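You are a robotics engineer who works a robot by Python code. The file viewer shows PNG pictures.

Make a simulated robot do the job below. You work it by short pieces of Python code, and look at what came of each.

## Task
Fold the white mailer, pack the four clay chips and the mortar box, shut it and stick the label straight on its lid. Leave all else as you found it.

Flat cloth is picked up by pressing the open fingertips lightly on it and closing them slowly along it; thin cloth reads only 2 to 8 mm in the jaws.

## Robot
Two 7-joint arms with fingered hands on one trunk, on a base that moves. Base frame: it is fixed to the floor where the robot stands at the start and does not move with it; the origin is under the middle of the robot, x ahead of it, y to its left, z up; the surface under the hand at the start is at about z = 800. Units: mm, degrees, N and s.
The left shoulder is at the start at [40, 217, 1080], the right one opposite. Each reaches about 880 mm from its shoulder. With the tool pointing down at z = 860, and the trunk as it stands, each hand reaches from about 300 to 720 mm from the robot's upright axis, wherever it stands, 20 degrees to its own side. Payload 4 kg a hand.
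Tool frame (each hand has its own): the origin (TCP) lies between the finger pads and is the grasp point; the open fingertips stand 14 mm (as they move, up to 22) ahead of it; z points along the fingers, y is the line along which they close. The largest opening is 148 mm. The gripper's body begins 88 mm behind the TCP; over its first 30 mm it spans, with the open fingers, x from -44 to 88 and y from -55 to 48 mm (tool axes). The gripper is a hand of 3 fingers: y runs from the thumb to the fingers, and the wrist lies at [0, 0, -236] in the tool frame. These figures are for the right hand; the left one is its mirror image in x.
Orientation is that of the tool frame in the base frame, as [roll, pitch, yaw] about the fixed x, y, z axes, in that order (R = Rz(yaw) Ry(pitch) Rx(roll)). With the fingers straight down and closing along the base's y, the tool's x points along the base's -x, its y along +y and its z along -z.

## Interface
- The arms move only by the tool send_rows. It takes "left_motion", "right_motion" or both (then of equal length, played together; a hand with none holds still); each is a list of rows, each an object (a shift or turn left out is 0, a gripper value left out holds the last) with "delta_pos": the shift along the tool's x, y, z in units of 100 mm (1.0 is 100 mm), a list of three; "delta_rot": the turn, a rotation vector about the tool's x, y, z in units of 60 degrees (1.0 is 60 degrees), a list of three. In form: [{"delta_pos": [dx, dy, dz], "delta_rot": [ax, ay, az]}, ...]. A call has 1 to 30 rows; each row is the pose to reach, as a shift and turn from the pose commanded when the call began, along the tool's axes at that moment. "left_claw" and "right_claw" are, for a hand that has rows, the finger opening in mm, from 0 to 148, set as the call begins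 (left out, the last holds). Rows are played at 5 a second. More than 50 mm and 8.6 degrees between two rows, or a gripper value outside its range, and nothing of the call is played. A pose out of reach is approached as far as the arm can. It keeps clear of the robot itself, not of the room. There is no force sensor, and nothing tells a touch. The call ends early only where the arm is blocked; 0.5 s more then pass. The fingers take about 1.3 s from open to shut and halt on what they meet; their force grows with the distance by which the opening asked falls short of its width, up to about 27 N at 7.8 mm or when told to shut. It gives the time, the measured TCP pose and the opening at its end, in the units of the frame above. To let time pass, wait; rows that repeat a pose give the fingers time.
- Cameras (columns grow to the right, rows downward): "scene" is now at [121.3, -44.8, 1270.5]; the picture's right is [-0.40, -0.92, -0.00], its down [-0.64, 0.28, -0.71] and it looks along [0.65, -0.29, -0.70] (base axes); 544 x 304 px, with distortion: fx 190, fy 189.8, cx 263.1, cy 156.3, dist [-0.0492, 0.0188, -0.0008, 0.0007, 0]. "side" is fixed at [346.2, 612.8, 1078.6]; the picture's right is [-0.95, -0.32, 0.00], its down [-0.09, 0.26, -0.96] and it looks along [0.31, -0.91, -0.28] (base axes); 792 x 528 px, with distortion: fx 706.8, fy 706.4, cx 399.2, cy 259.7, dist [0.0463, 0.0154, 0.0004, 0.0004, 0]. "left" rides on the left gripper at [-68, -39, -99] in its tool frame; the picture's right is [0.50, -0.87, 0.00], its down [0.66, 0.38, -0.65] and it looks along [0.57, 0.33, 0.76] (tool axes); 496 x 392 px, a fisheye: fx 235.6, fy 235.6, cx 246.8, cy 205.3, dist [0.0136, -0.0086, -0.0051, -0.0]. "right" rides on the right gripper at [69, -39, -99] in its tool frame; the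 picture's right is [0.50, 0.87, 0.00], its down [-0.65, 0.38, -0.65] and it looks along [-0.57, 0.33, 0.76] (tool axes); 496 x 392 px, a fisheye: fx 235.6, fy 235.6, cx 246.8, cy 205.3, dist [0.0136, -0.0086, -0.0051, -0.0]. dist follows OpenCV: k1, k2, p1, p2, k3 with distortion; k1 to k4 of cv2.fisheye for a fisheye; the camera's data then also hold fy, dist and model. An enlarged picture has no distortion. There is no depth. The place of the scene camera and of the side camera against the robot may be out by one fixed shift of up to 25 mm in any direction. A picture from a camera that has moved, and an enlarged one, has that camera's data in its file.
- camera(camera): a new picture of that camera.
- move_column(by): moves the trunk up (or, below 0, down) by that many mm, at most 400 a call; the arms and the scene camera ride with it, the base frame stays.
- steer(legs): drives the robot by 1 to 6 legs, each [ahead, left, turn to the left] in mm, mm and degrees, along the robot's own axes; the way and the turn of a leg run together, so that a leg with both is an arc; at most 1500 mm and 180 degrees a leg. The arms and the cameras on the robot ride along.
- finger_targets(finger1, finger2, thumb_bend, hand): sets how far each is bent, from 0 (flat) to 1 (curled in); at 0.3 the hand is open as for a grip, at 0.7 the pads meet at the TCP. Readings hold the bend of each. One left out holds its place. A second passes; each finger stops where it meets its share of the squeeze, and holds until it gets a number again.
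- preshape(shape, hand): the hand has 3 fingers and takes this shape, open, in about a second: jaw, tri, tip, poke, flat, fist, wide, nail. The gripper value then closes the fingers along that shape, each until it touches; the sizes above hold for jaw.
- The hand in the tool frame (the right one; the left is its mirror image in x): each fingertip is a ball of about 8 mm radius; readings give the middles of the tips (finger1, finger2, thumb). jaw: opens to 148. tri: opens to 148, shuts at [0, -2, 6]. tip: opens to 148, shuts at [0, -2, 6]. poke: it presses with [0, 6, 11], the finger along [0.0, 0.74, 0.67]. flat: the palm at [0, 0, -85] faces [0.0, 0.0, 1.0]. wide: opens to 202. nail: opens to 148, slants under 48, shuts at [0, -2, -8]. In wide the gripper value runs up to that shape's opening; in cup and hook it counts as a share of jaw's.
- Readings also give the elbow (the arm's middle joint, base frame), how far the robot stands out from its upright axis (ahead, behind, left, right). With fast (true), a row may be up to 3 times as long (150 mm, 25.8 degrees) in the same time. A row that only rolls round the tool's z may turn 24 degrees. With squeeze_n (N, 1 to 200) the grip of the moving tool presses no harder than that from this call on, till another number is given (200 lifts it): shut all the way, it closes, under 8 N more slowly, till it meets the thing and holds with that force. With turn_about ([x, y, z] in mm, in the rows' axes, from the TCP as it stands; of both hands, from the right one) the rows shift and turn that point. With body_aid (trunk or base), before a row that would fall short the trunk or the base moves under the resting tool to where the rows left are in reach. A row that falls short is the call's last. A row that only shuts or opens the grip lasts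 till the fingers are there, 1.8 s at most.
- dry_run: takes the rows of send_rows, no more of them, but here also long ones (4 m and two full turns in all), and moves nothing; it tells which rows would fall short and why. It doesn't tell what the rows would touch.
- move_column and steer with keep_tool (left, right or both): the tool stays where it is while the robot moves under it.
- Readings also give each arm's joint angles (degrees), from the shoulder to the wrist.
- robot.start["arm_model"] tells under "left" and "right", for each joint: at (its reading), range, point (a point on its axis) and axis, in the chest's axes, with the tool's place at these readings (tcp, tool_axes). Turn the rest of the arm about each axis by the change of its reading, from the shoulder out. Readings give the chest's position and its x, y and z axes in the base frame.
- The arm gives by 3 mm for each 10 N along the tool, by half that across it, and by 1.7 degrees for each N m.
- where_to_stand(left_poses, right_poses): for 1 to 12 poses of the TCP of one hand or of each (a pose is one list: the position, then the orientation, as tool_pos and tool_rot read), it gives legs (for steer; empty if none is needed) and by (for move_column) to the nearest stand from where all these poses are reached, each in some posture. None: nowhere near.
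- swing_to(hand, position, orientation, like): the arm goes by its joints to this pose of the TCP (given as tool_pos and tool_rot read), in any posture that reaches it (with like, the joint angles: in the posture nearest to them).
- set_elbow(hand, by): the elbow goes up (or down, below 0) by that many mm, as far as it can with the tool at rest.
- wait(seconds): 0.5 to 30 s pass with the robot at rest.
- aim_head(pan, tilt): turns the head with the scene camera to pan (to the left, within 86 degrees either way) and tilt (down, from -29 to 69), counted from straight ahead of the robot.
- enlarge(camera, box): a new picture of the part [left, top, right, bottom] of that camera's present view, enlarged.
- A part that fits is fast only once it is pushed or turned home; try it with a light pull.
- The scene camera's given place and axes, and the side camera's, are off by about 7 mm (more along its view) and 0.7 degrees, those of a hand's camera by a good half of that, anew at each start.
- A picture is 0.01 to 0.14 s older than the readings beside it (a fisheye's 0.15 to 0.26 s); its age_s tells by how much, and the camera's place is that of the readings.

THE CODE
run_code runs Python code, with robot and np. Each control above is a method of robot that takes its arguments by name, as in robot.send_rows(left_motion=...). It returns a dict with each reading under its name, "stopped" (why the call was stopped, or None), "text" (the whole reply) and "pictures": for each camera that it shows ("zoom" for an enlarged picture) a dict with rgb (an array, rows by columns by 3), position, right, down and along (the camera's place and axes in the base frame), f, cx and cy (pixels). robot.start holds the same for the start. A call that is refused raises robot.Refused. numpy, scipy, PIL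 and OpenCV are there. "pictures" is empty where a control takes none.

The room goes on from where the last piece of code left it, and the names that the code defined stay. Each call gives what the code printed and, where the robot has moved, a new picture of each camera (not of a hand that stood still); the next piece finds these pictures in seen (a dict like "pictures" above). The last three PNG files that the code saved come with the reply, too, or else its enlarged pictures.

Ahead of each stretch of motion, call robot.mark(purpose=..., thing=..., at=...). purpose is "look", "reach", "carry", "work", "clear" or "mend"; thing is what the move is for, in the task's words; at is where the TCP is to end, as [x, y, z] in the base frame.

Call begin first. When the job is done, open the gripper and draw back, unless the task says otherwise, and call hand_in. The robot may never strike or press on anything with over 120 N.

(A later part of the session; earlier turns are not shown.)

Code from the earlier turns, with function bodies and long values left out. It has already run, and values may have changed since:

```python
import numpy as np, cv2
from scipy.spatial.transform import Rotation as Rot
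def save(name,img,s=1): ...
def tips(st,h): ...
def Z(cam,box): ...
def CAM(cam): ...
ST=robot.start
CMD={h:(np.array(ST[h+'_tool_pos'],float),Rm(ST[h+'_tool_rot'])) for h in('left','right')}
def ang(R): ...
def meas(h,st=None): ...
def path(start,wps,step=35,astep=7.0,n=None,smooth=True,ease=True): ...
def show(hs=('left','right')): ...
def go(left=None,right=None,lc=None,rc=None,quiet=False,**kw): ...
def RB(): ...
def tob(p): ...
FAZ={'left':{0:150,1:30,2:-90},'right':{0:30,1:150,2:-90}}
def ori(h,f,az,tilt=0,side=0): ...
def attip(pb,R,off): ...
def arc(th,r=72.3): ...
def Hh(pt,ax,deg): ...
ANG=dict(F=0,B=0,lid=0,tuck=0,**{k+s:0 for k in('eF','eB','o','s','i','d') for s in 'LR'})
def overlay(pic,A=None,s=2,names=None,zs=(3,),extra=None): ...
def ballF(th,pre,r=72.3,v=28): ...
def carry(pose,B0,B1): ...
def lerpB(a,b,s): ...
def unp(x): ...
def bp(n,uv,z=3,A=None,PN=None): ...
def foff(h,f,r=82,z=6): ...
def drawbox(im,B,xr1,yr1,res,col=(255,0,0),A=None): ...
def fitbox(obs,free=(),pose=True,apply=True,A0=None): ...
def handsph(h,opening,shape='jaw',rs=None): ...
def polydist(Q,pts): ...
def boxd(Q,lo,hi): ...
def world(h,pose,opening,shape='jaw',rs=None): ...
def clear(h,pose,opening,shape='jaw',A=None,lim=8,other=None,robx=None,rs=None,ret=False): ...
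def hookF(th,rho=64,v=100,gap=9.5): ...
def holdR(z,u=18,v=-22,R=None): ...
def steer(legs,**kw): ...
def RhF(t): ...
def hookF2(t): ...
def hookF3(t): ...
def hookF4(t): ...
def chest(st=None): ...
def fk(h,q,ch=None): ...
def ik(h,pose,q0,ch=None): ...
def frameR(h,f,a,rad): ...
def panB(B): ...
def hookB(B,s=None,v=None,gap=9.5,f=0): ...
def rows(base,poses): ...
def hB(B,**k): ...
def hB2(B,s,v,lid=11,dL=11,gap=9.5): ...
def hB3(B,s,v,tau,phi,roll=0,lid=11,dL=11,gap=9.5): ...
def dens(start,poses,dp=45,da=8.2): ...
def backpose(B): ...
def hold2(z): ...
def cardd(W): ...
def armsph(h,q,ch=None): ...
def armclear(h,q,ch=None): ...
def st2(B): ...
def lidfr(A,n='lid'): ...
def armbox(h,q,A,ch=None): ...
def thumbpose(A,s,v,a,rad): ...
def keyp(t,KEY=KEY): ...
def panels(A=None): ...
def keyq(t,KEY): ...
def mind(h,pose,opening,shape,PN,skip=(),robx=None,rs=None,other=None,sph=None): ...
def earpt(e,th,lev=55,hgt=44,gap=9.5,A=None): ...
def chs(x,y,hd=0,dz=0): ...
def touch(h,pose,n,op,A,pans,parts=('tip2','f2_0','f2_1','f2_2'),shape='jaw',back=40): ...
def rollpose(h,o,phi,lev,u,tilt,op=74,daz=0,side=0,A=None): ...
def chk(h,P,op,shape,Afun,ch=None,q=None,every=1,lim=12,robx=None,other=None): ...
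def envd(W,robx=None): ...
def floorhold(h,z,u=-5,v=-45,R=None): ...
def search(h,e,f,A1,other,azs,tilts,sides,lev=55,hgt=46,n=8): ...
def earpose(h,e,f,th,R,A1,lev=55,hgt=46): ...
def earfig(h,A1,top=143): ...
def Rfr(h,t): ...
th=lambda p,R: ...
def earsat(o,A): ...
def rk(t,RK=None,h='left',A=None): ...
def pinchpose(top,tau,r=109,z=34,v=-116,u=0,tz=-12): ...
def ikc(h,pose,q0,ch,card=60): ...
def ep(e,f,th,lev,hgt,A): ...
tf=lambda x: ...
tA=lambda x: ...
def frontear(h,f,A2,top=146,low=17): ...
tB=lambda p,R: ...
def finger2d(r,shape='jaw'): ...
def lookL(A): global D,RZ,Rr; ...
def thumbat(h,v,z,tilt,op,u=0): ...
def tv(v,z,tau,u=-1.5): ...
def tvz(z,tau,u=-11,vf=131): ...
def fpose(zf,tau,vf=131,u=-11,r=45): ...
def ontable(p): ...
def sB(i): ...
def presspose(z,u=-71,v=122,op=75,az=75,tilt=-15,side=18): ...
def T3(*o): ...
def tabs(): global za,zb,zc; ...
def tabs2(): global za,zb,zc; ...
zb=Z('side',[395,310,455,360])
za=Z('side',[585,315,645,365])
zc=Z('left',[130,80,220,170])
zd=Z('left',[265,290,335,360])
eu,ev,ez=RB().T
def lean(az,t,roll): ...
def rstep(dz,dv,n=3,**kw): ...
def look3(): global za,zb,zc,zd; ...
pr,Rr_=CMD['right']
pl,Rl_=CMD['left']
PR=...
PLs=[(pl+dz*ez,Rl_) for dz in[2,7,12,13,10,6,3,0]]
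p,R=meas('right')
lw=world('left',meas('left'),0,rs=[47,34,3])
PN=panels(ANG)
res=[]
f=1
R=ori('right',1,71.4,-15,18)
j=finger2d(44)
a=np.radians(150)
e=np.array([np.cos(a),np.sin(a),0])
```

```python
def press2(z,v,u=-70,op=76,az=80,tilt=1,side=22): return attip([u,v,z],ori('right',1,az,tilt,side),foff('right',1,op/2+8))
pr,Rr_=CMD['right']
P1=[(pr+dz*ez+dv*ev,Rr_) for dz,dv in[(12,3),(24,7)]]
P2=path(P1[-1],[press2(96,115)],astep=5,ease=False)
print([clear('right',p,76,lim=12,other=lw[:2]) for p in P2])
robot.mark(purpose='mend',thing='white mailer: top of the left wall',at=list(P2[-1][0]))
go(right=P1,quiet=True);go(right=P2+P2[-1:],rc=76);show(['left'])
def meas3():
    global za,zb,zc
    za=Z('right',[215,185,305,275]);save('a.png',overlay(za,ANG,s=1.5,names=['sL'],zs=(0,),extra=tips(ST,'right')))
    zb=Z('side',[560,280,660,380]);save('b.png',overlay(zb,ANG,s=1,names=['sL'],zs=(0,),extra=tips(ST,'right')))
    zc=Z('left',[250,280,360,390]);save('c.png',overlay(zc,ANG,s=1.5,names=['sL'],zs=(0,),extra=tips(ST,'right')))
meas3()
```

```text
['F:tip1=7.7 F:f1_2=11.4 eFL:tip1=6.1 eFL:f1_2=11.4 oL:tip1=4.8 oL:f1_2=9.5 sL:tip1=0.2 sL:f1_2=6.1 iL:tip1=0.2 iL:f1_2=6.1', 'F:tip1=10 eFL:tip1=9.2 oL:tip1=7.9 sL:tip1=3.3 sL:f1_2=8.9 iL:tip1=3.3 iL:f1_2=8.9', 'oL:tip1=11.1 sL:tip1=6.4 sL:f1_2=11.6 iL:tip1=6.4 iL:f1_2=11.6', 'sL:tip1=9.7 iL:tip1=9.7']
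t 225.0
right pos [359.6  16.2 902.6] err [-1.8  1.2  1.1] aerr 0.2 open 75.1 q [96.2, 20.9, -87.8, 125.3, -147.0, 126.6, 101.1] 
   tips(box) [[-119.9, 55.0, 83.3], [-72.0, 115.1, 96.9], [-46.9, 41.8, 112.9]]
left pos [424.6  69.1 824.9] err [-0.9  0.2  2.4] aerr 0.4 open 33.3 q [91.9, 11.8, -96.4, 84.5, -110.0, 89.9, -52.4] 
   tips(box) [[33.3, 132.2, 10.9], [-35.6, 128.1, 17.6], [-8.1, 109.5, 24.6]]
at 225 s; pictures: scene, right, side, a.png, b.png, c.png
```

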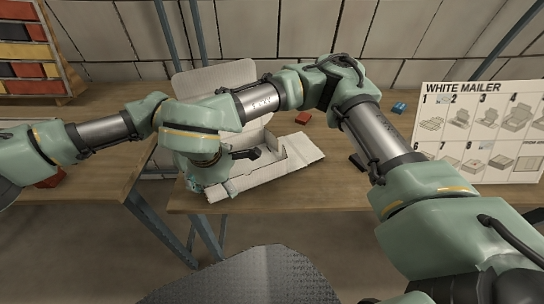

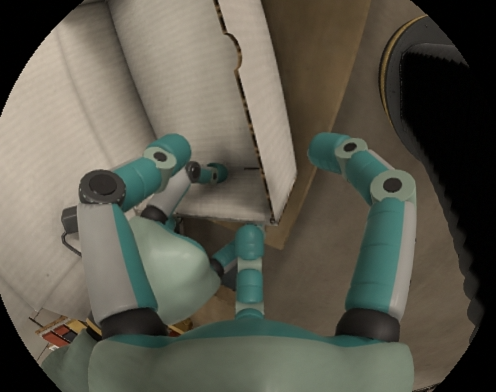

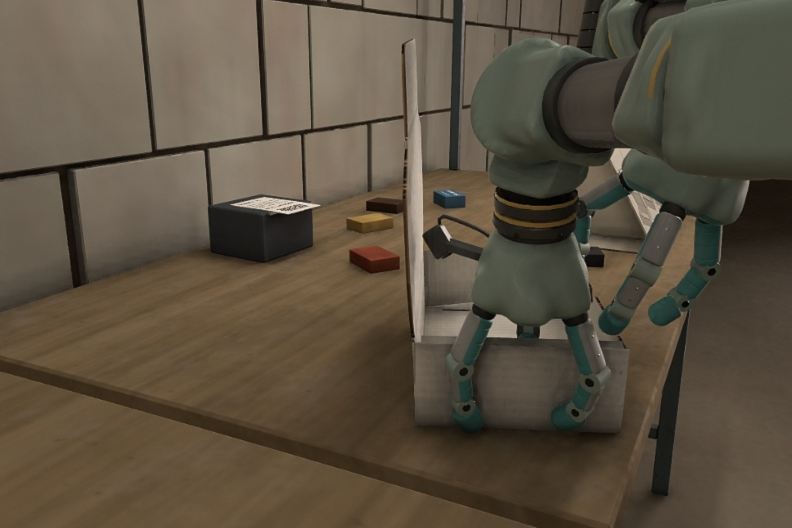

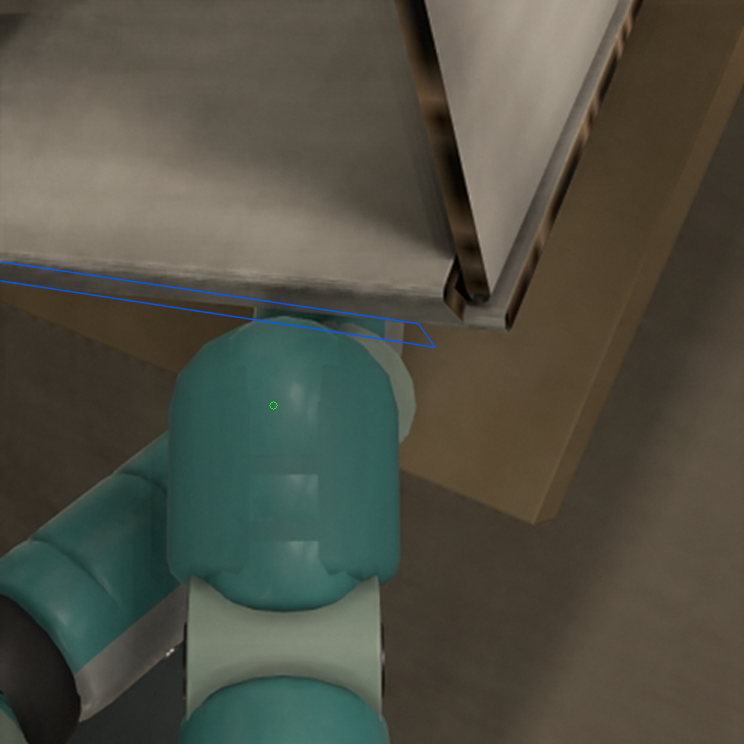

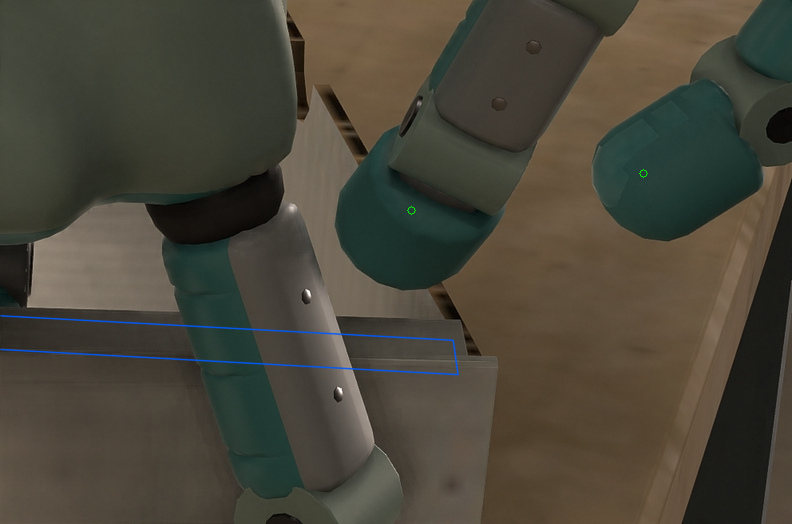

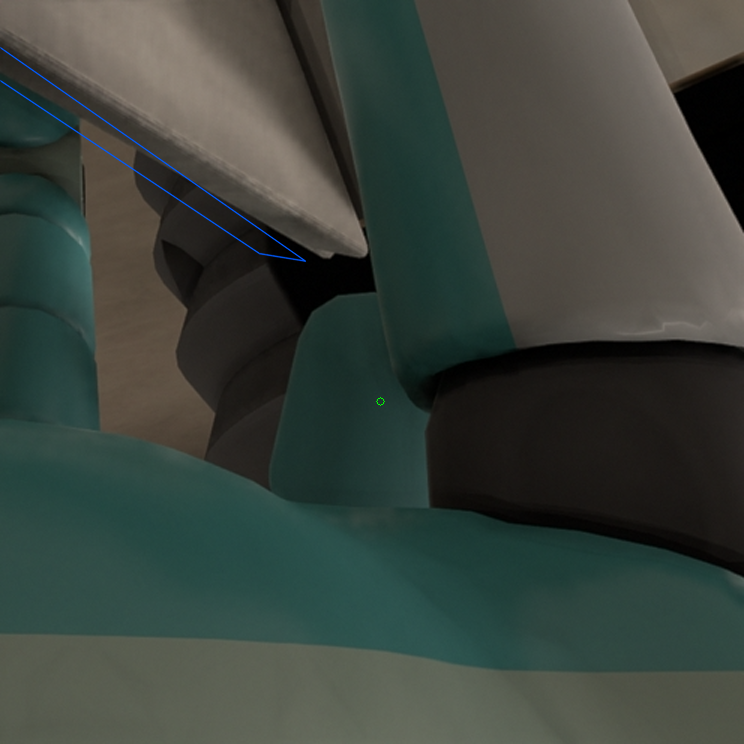

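```python
for nm,o in [('ridge ab',[(za,1.5,(445,297)),(zb,1,(460,320))]),('ridge bc',[(zc,1.5,(366,254)),(zb,1,(460,320))]),('outer top ab',[(za,1.5,(508,328)),(zb,1,(496,357))]),
             ('tip ab',[(za,1.5,(283,400)),(zb,1,(410,222))]),('tip bc',[(zc,1.5,(368,375)),(zb,1,(410,222))])]:
    X,r=T3(*o);print(nm,tob(X).round(1),np.round(r,1))
D=Z('side',[380,200,680,460]);save('b.png',overlay(D,ANG,s=1.7,names=['oL','sL','F','B','eBR','eFR','base']),1)
Rr=CAM('right');save('c.png',overlay(Rr,ANG,s=2),1)
za2=Z('right',[215,140,295,220]);save('a.png',za2,1.5)
```

```text
ridge ab [-81.5 115.1  79.6] [0.9 0.9]
ridge bc [-81.2 112.9  79.4] [0.4 0.4]
outer top ab [-86.  120.9  76.4] [0.9 0.9]
tip ab [-72.  115.9  95.2] [0.2 0.2]
tip bc [-71.9 115.2  94.7] [0.4 0.4]
at 225 s; pictures: b.png, c.png, a.png
```

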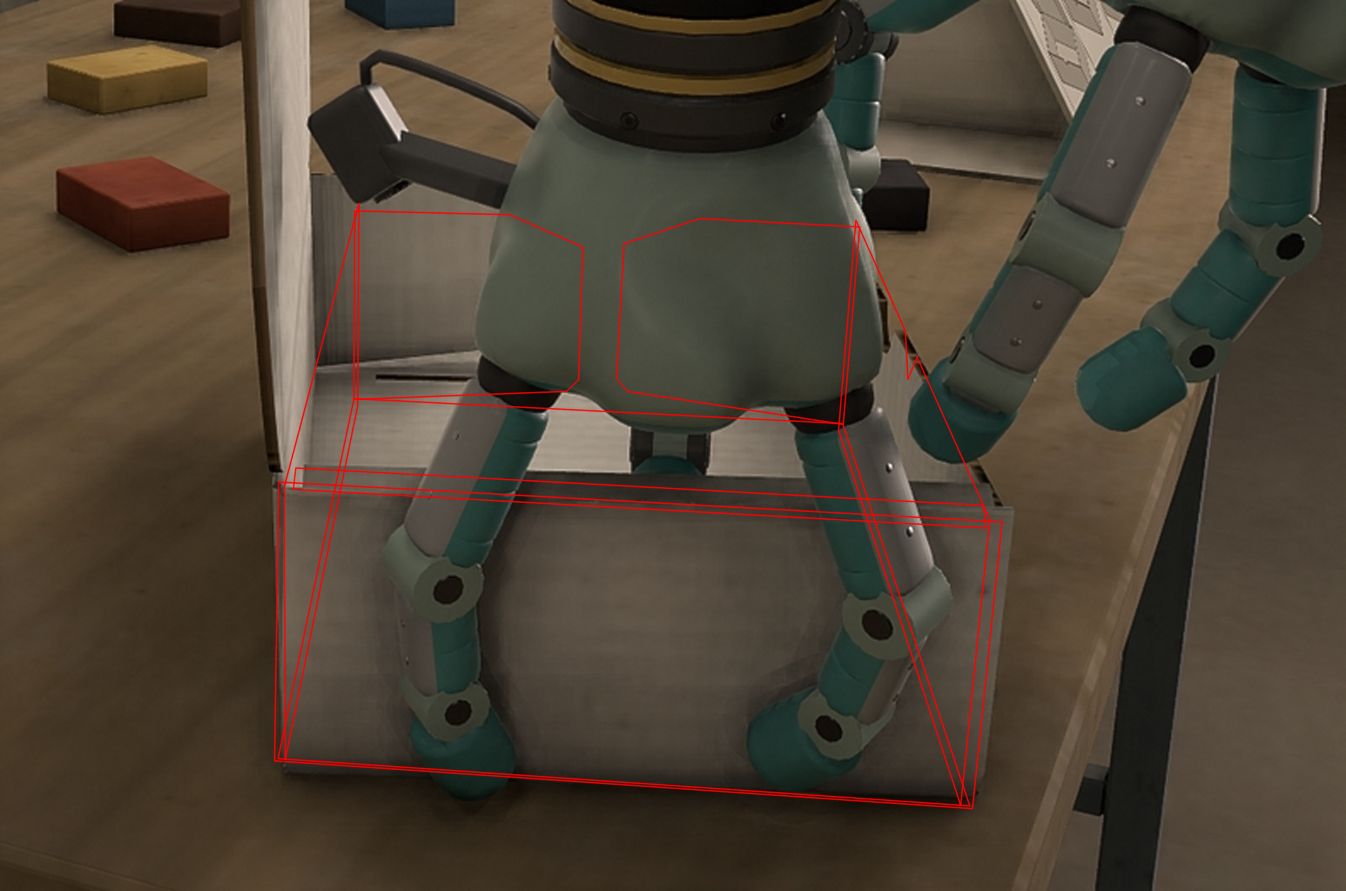

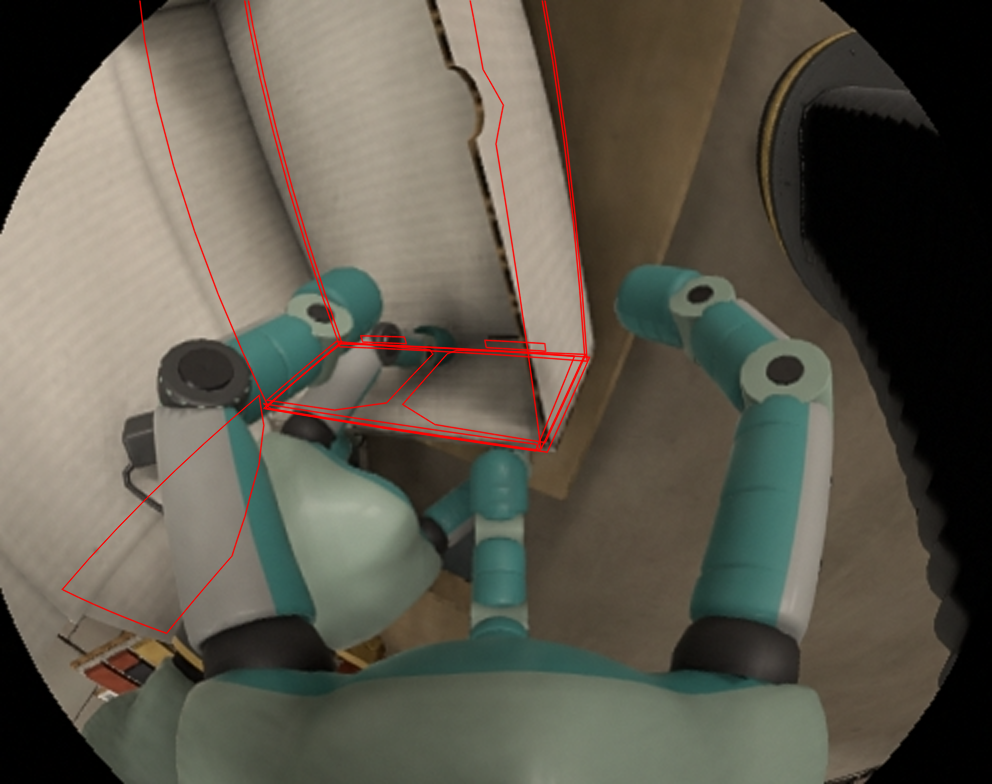

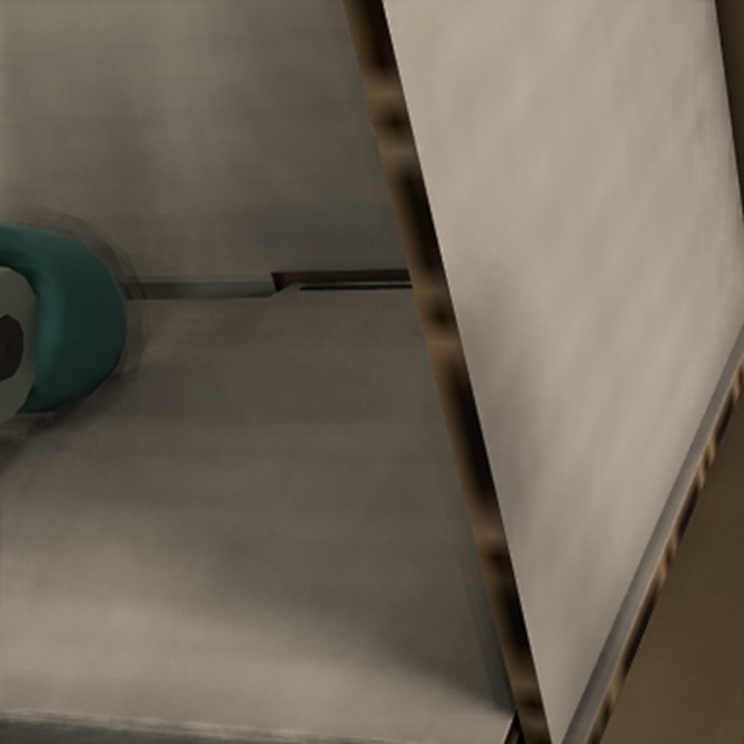

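```python
pr,Rr_=CMD['right']
PR=[(pr+dz*ez+dv*ev,Rr_) for dz,dv in[(-5,-3.5),(-10,-4),(-15,-4.3),(-19,-4.6),(-23,-4.8),(-26,-5)]]
robot.mark(purpose='work',thing='white mailer: top of the left wall',at=list(PR[-1][0]))
go(right=PR,quiet=True)
def rst():
    p,R=meas('right');print('err(box)',(RB().T@(p-CMD['right'][0])).round(1),'aerr %.1f'%ang(R.T@CMD['right'][1]),'tip',tob(tips(ST,'right'))[1].round(1),ST['right_fingertips'][1],ST['t'])
rst();show(['left'])
look3();za2=Z('right',[215,140,295,220]);save('a.png',za2,1.3)
```

```text
err(box) [-0.2  0.4  1.8] aerr 0.5 tip [-68.9 109.1  72.7] [-39.7, 21.0, 6.2] 226.8
left pos [422.2  71.3 825.2] err [-3.3  2.4  2.7] aerr 0.5 open 32.7 q [91.7, 12.1, -96.3, 84.6, -110.0, 89.7, -52.4] 
   tips(box) [[31.3, 135.0, 11.1], [-37.3, 131.2, 17.9], [-9.2, 113.5, 25.5]]
at 227 s; pictures: scene, right, side, b.png, c.png, a.png
```

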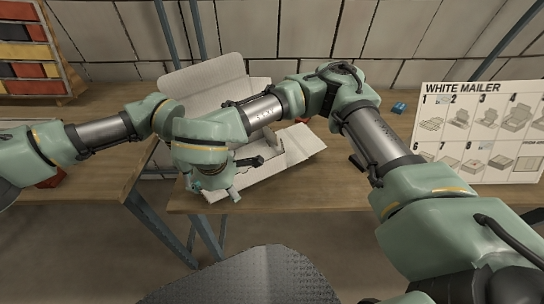

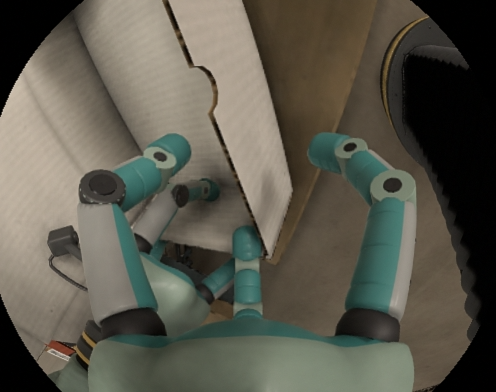

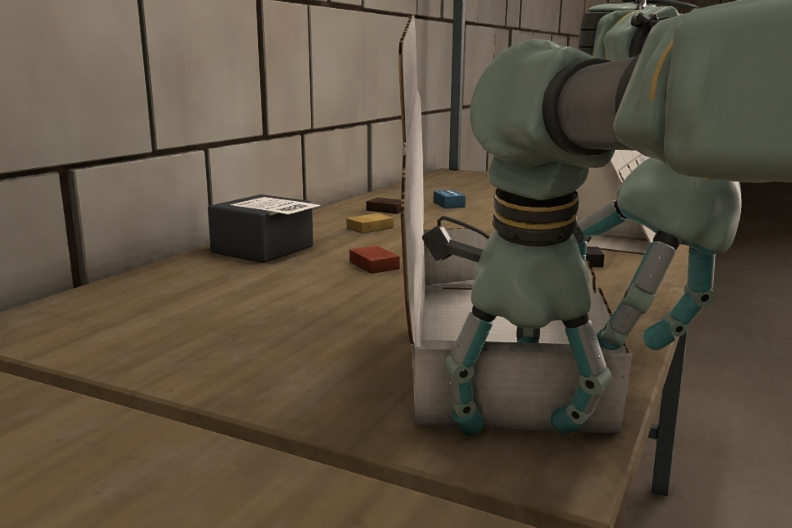

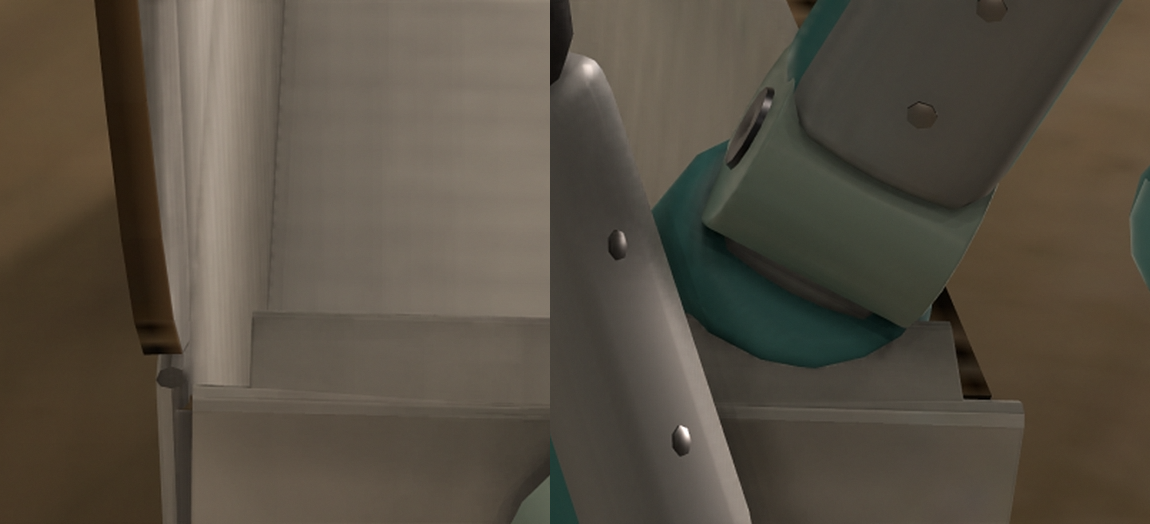

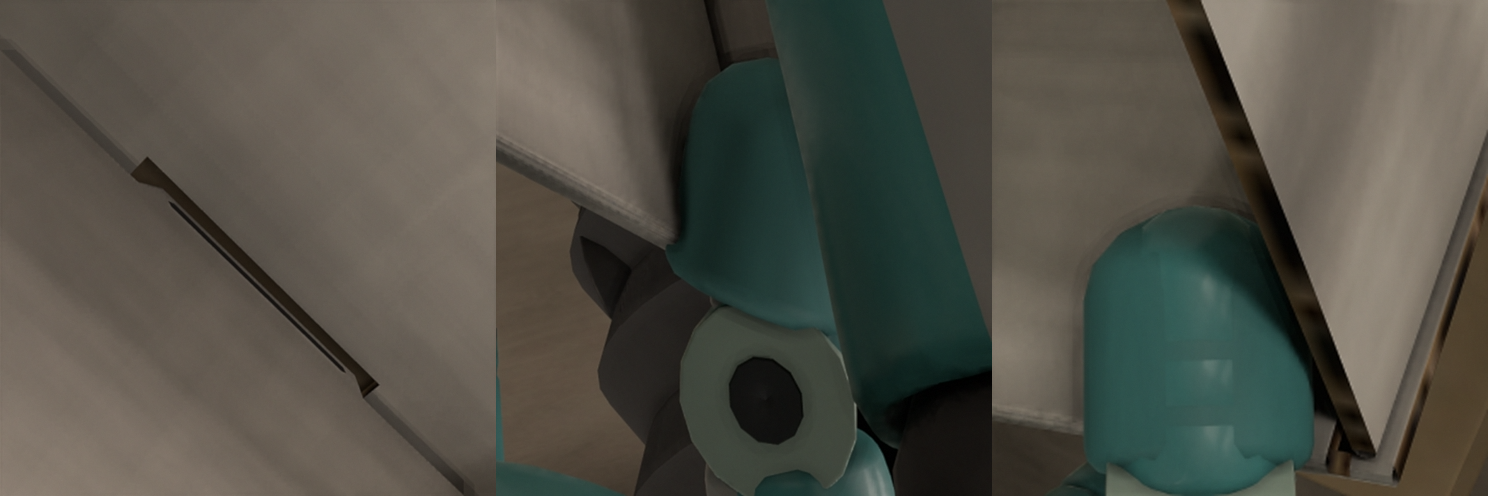

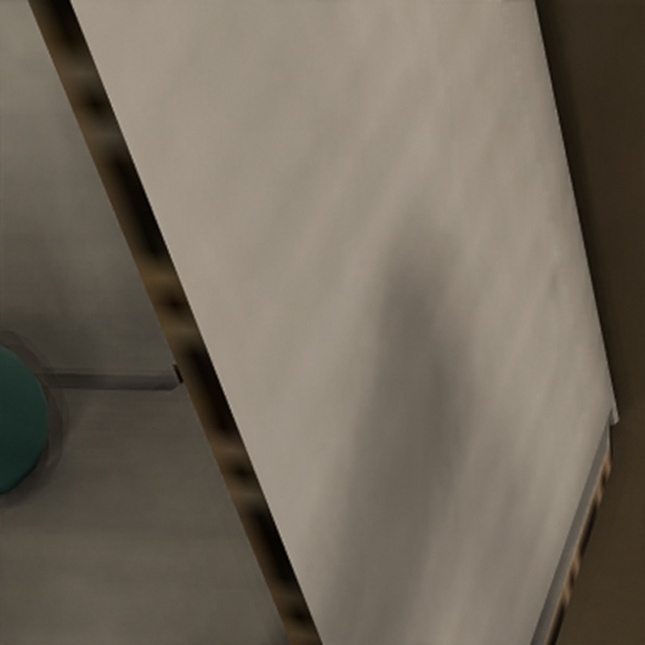

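```python
pr,Rr_=CMD['right']
PR=[(pr+dz*ez+dv*ev,Rr_) for dz,dv in[(7,-3),(15,-3),(22,0),(25,4)]]
robot.mark(purpose='mend',thing='white mailer: top of the left wall',at=list(PR[-1][0]))
go(right=PR,quiet=True);rst();show(['left']);meas3()
```

```text
err(box) [-1.8  0.6  0.9] aerr 0.2 tip [-72.7 116.2  96.2] [-40.6, 24.5, 5.4] 228.2
left pos [423.6  70.4 823.4] err [-1.9  1.5  0.9] aerr 0.5 open 32.6 q [91.7, 11.9, -96.5, 84.8, -110.4, 89.6, -52.0] 
   tips(box) [[32.5, 132.5, 9.4], [-37.2, 132.3, 14.8], [-8.0, 112.9, 23.8]]
at 228 s; pictures: scene, right, side, a.png, b.png, c.png
```

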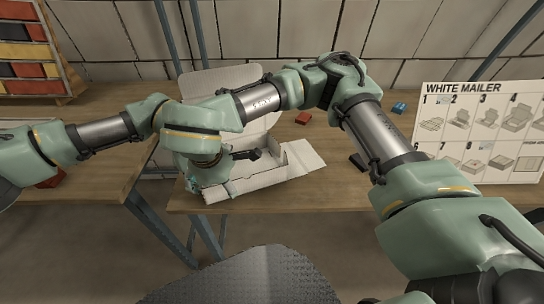

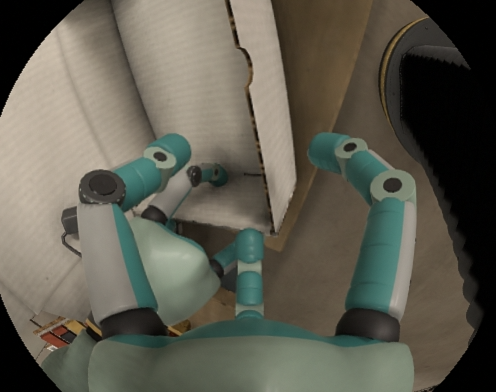

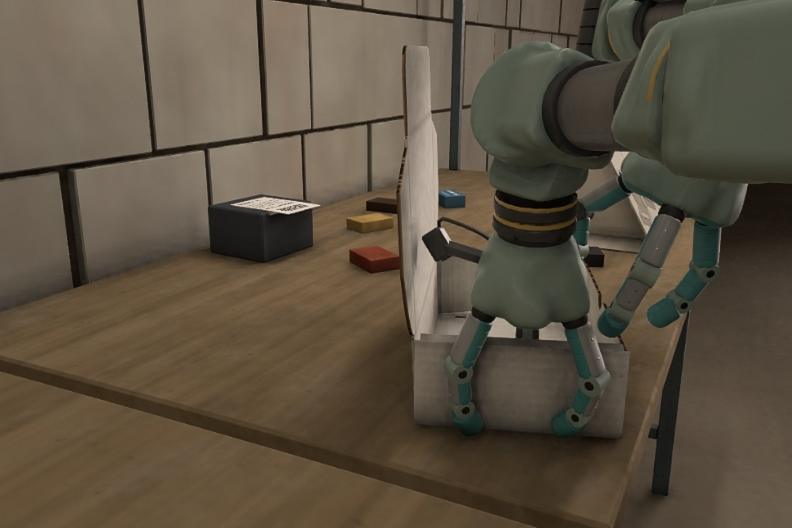

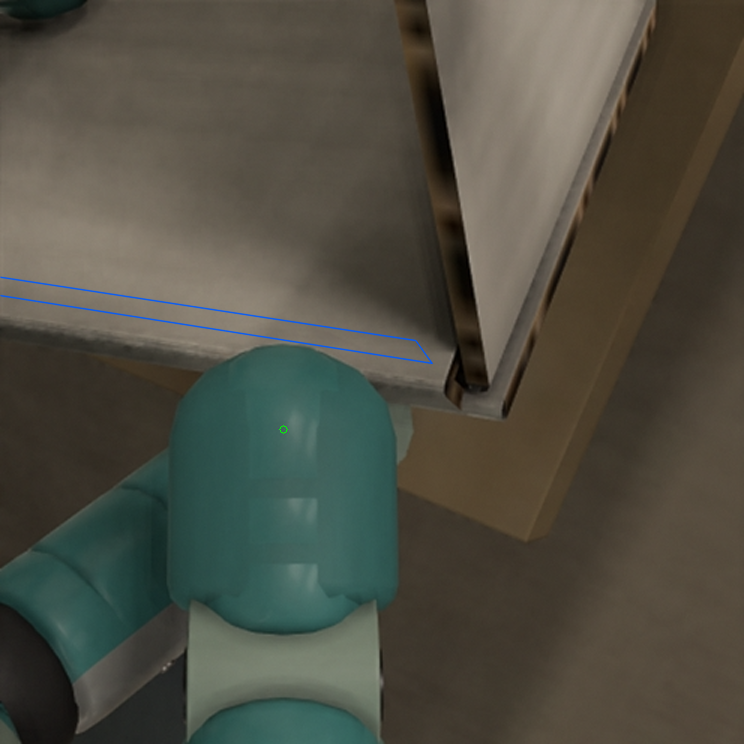

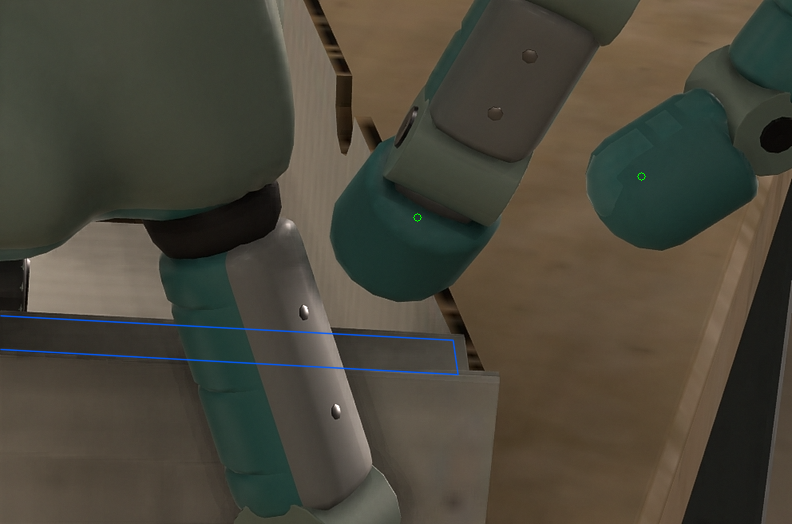

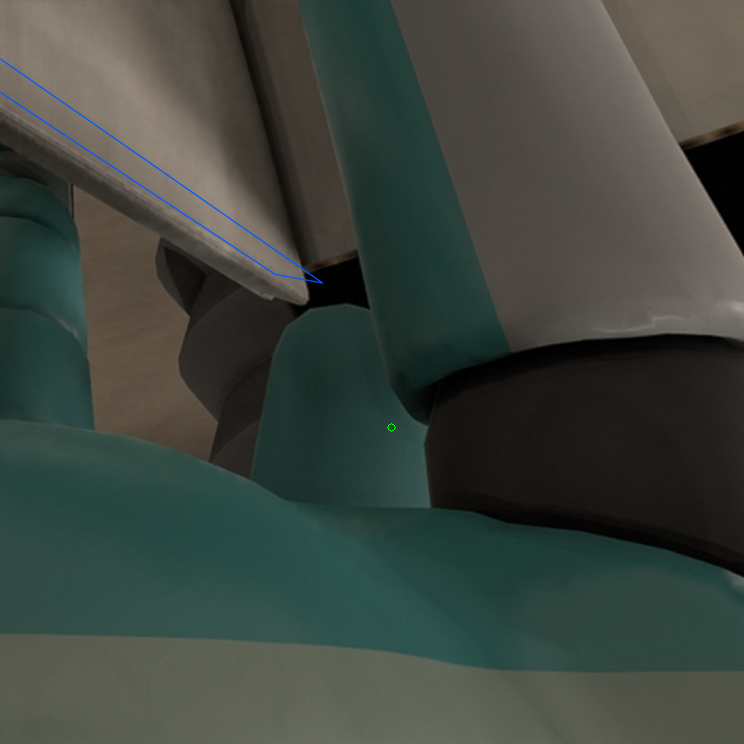

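```python
for nm,o in [('ridge ab',[(za,1.5,(446,391)),(zb,1,(465,335))]),('ridge bc',[(zc,1.5,(307,301)),(zb,1,(465,335))]),('outer top ab',[(za,1.5,(504,417)),(zb,1,(499,372))]),
             ('tip ab',[(za,1.5,(283,428)),(zb,1,(406,232))]),('tip bc',[(zc,1.5,(348,387)),(zb,1,(406,232))])]:
    X,r=T3(*o);print(nm,tob(X).round(1),np.round(r,1))
print(tob(CMD['right'][0]+CMD['right'][1]@foff('right',1,46)))
```

```text
ridge ab [-80.9 123.9  80.7] [1.2 1.2]
ridge bc [-79.7 122.8  80.1] [0.5 0.5]
outer top ab [-85.2 129.5  77.5] [1.3 1.3]
tip ab [-71.3 118.1  94.4] [0.3 0.3]
tip bc [-70.6 118.3  93.3] [1.3 1.3]
[-70. 114.  95.]
at 228 s; pictures: none, as the robot has not moved
```

```python
pr,Rr_=CMD['right']
PR=[(pr+dz*ez+dv*ev,Rr_) for dz,dv in[(-2,5),(-6,6.5),(-11,6.5),(-16,6.5),(-20,6.5),(-23,6.5),(-26,6.5)]]
robot.mark(purpose='work',thing='white mailer: top of the left wall',at=list(PR[-1][0]))
go(right=PR,quiet=True);rst();show(['left'])
look3();za2=Z('right',[215,140,295,220]);save('a.png',za2,1.3)
```

```text
err(box) [-0.8  5.6 11. ] aerr 2.6 tip [-69.6 126.9  84.8] [-41.7, 21.2, 4.0] 230.2
left pos [423.1  70.6 823.4] err [-2.4  1.7  0.9] aerr 0.3 open 32.7 q [91.5, 11.8, -96.5, 84.3, -110.3, 89.5, -52.5] 
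   tips(box) [[32.2, 132.6, 9.4], [-36.5, 133.2, 14.8], [-8.5, 113.2, 23.8]]
at 230 s; pictures: scene, right, side, b.png, c.png, a.png
```

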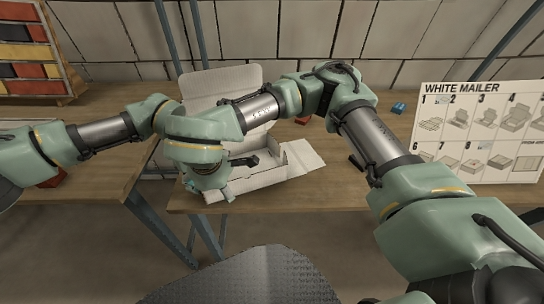

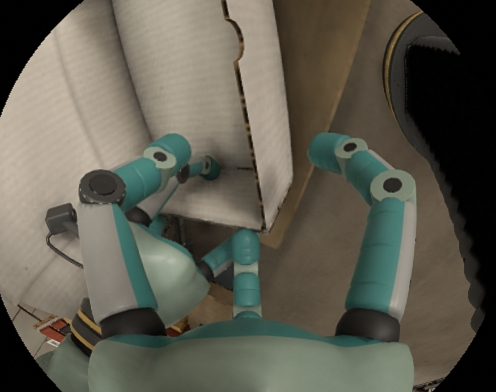

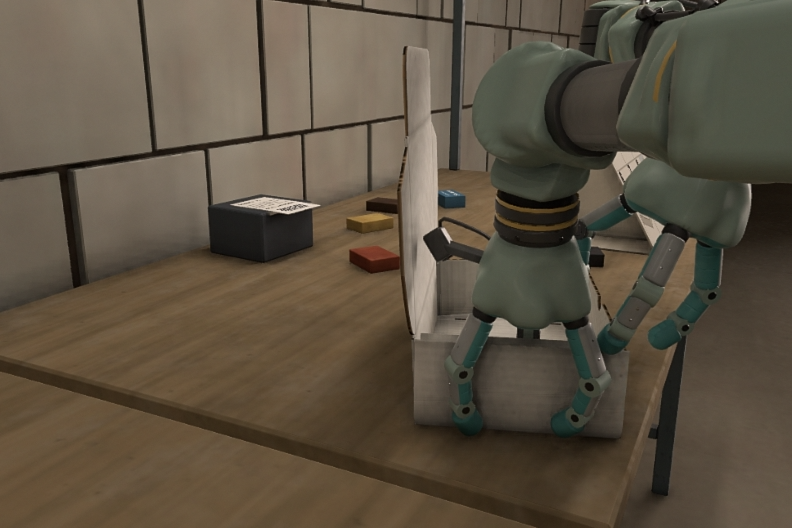

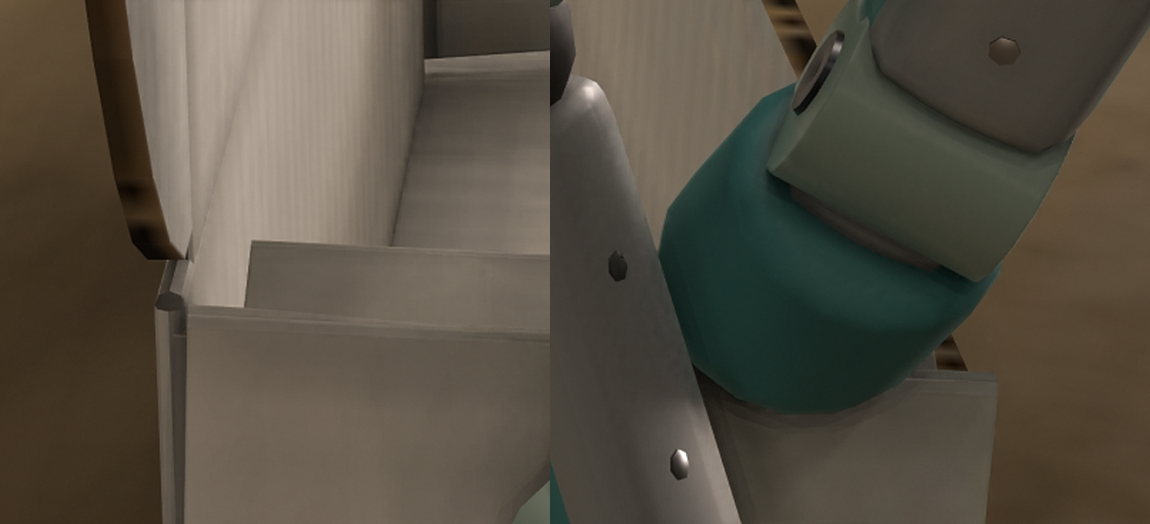

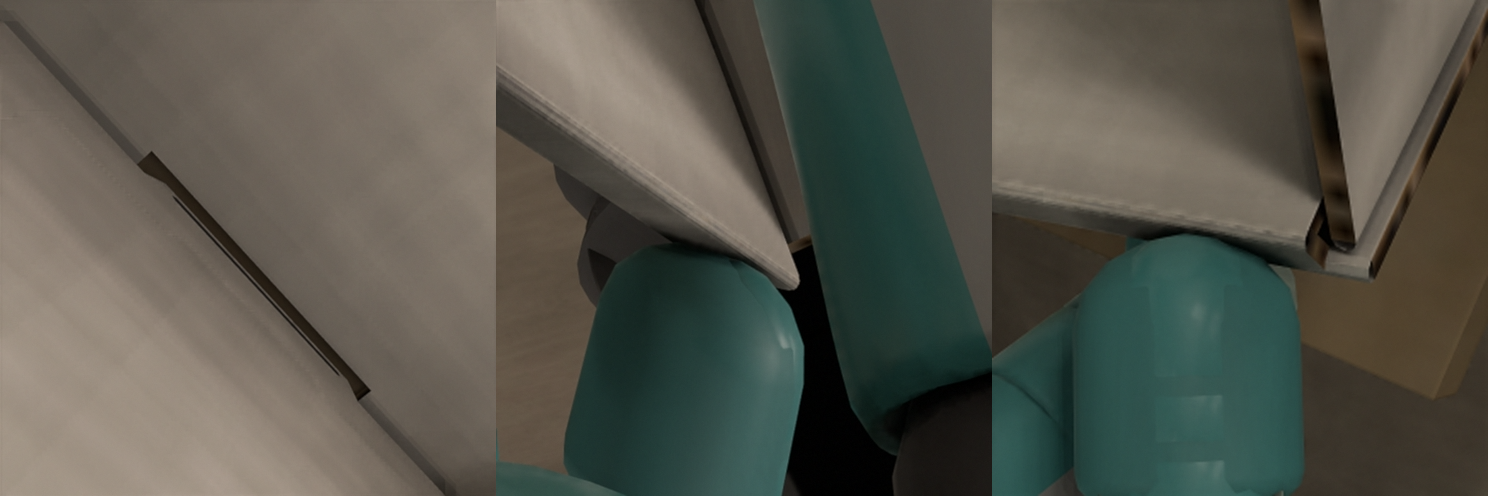

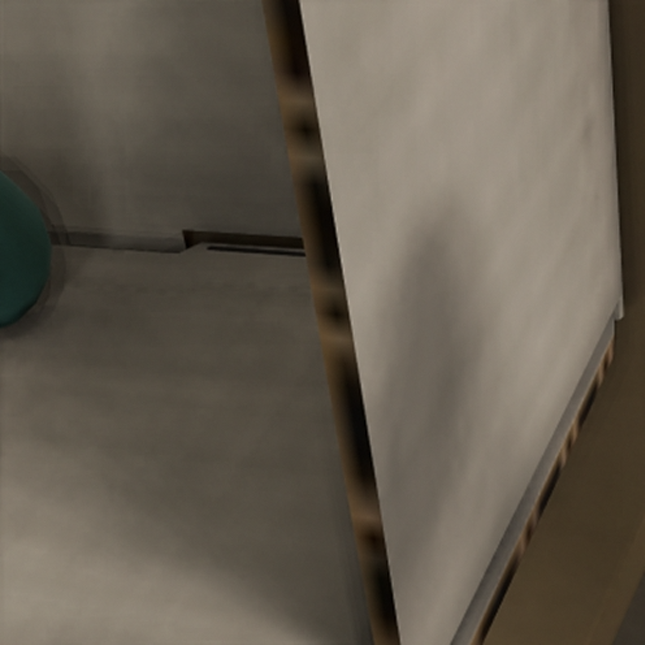

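```python
p,R=meas('right');print('rot err',np.degrees(RB().T@Rot.from_matrix(R@CMD['right'][1].T).as_rotvec()).round(2))
PR=[press2(z,v) for z,v in[(80,122),(92,119.5),(90,119),(85,118),(80,116.3),(76,115),(72,113.6)]]
robot.mark(purpose='work',thing='white mailer: top of the left wall',at=list(PR[-1][0]))
go(right=PR,quiet=True);rst();show(['left'])
look3();za2=Z('right',[215,140,295,220]);save('a.png',za2,1.3)
```

```text
rot err [ 2.2 -1.1  0.8]
err(box) [-2.2  5.5 10.8] aerr 2.6 tip [-74.3 123.4  85.7] [-42.4, 25.9, 4.3] 232.2
left pos [423.1  70.4 823.5] err [-2.4  1.5  1. ] aerr 0.3 open 32.7 q [91.5, 11.8, -96.5, 84.2, -110.3, 89.5, -52.6] 
   tips(box) [[32.1, 132.5, 9.5], [-35.6, 132.1, 15.2], [-8.9, 112.4, 23.6]]
at 232 s; pictures: scene, right, side, b.png, c.png, a.png
```

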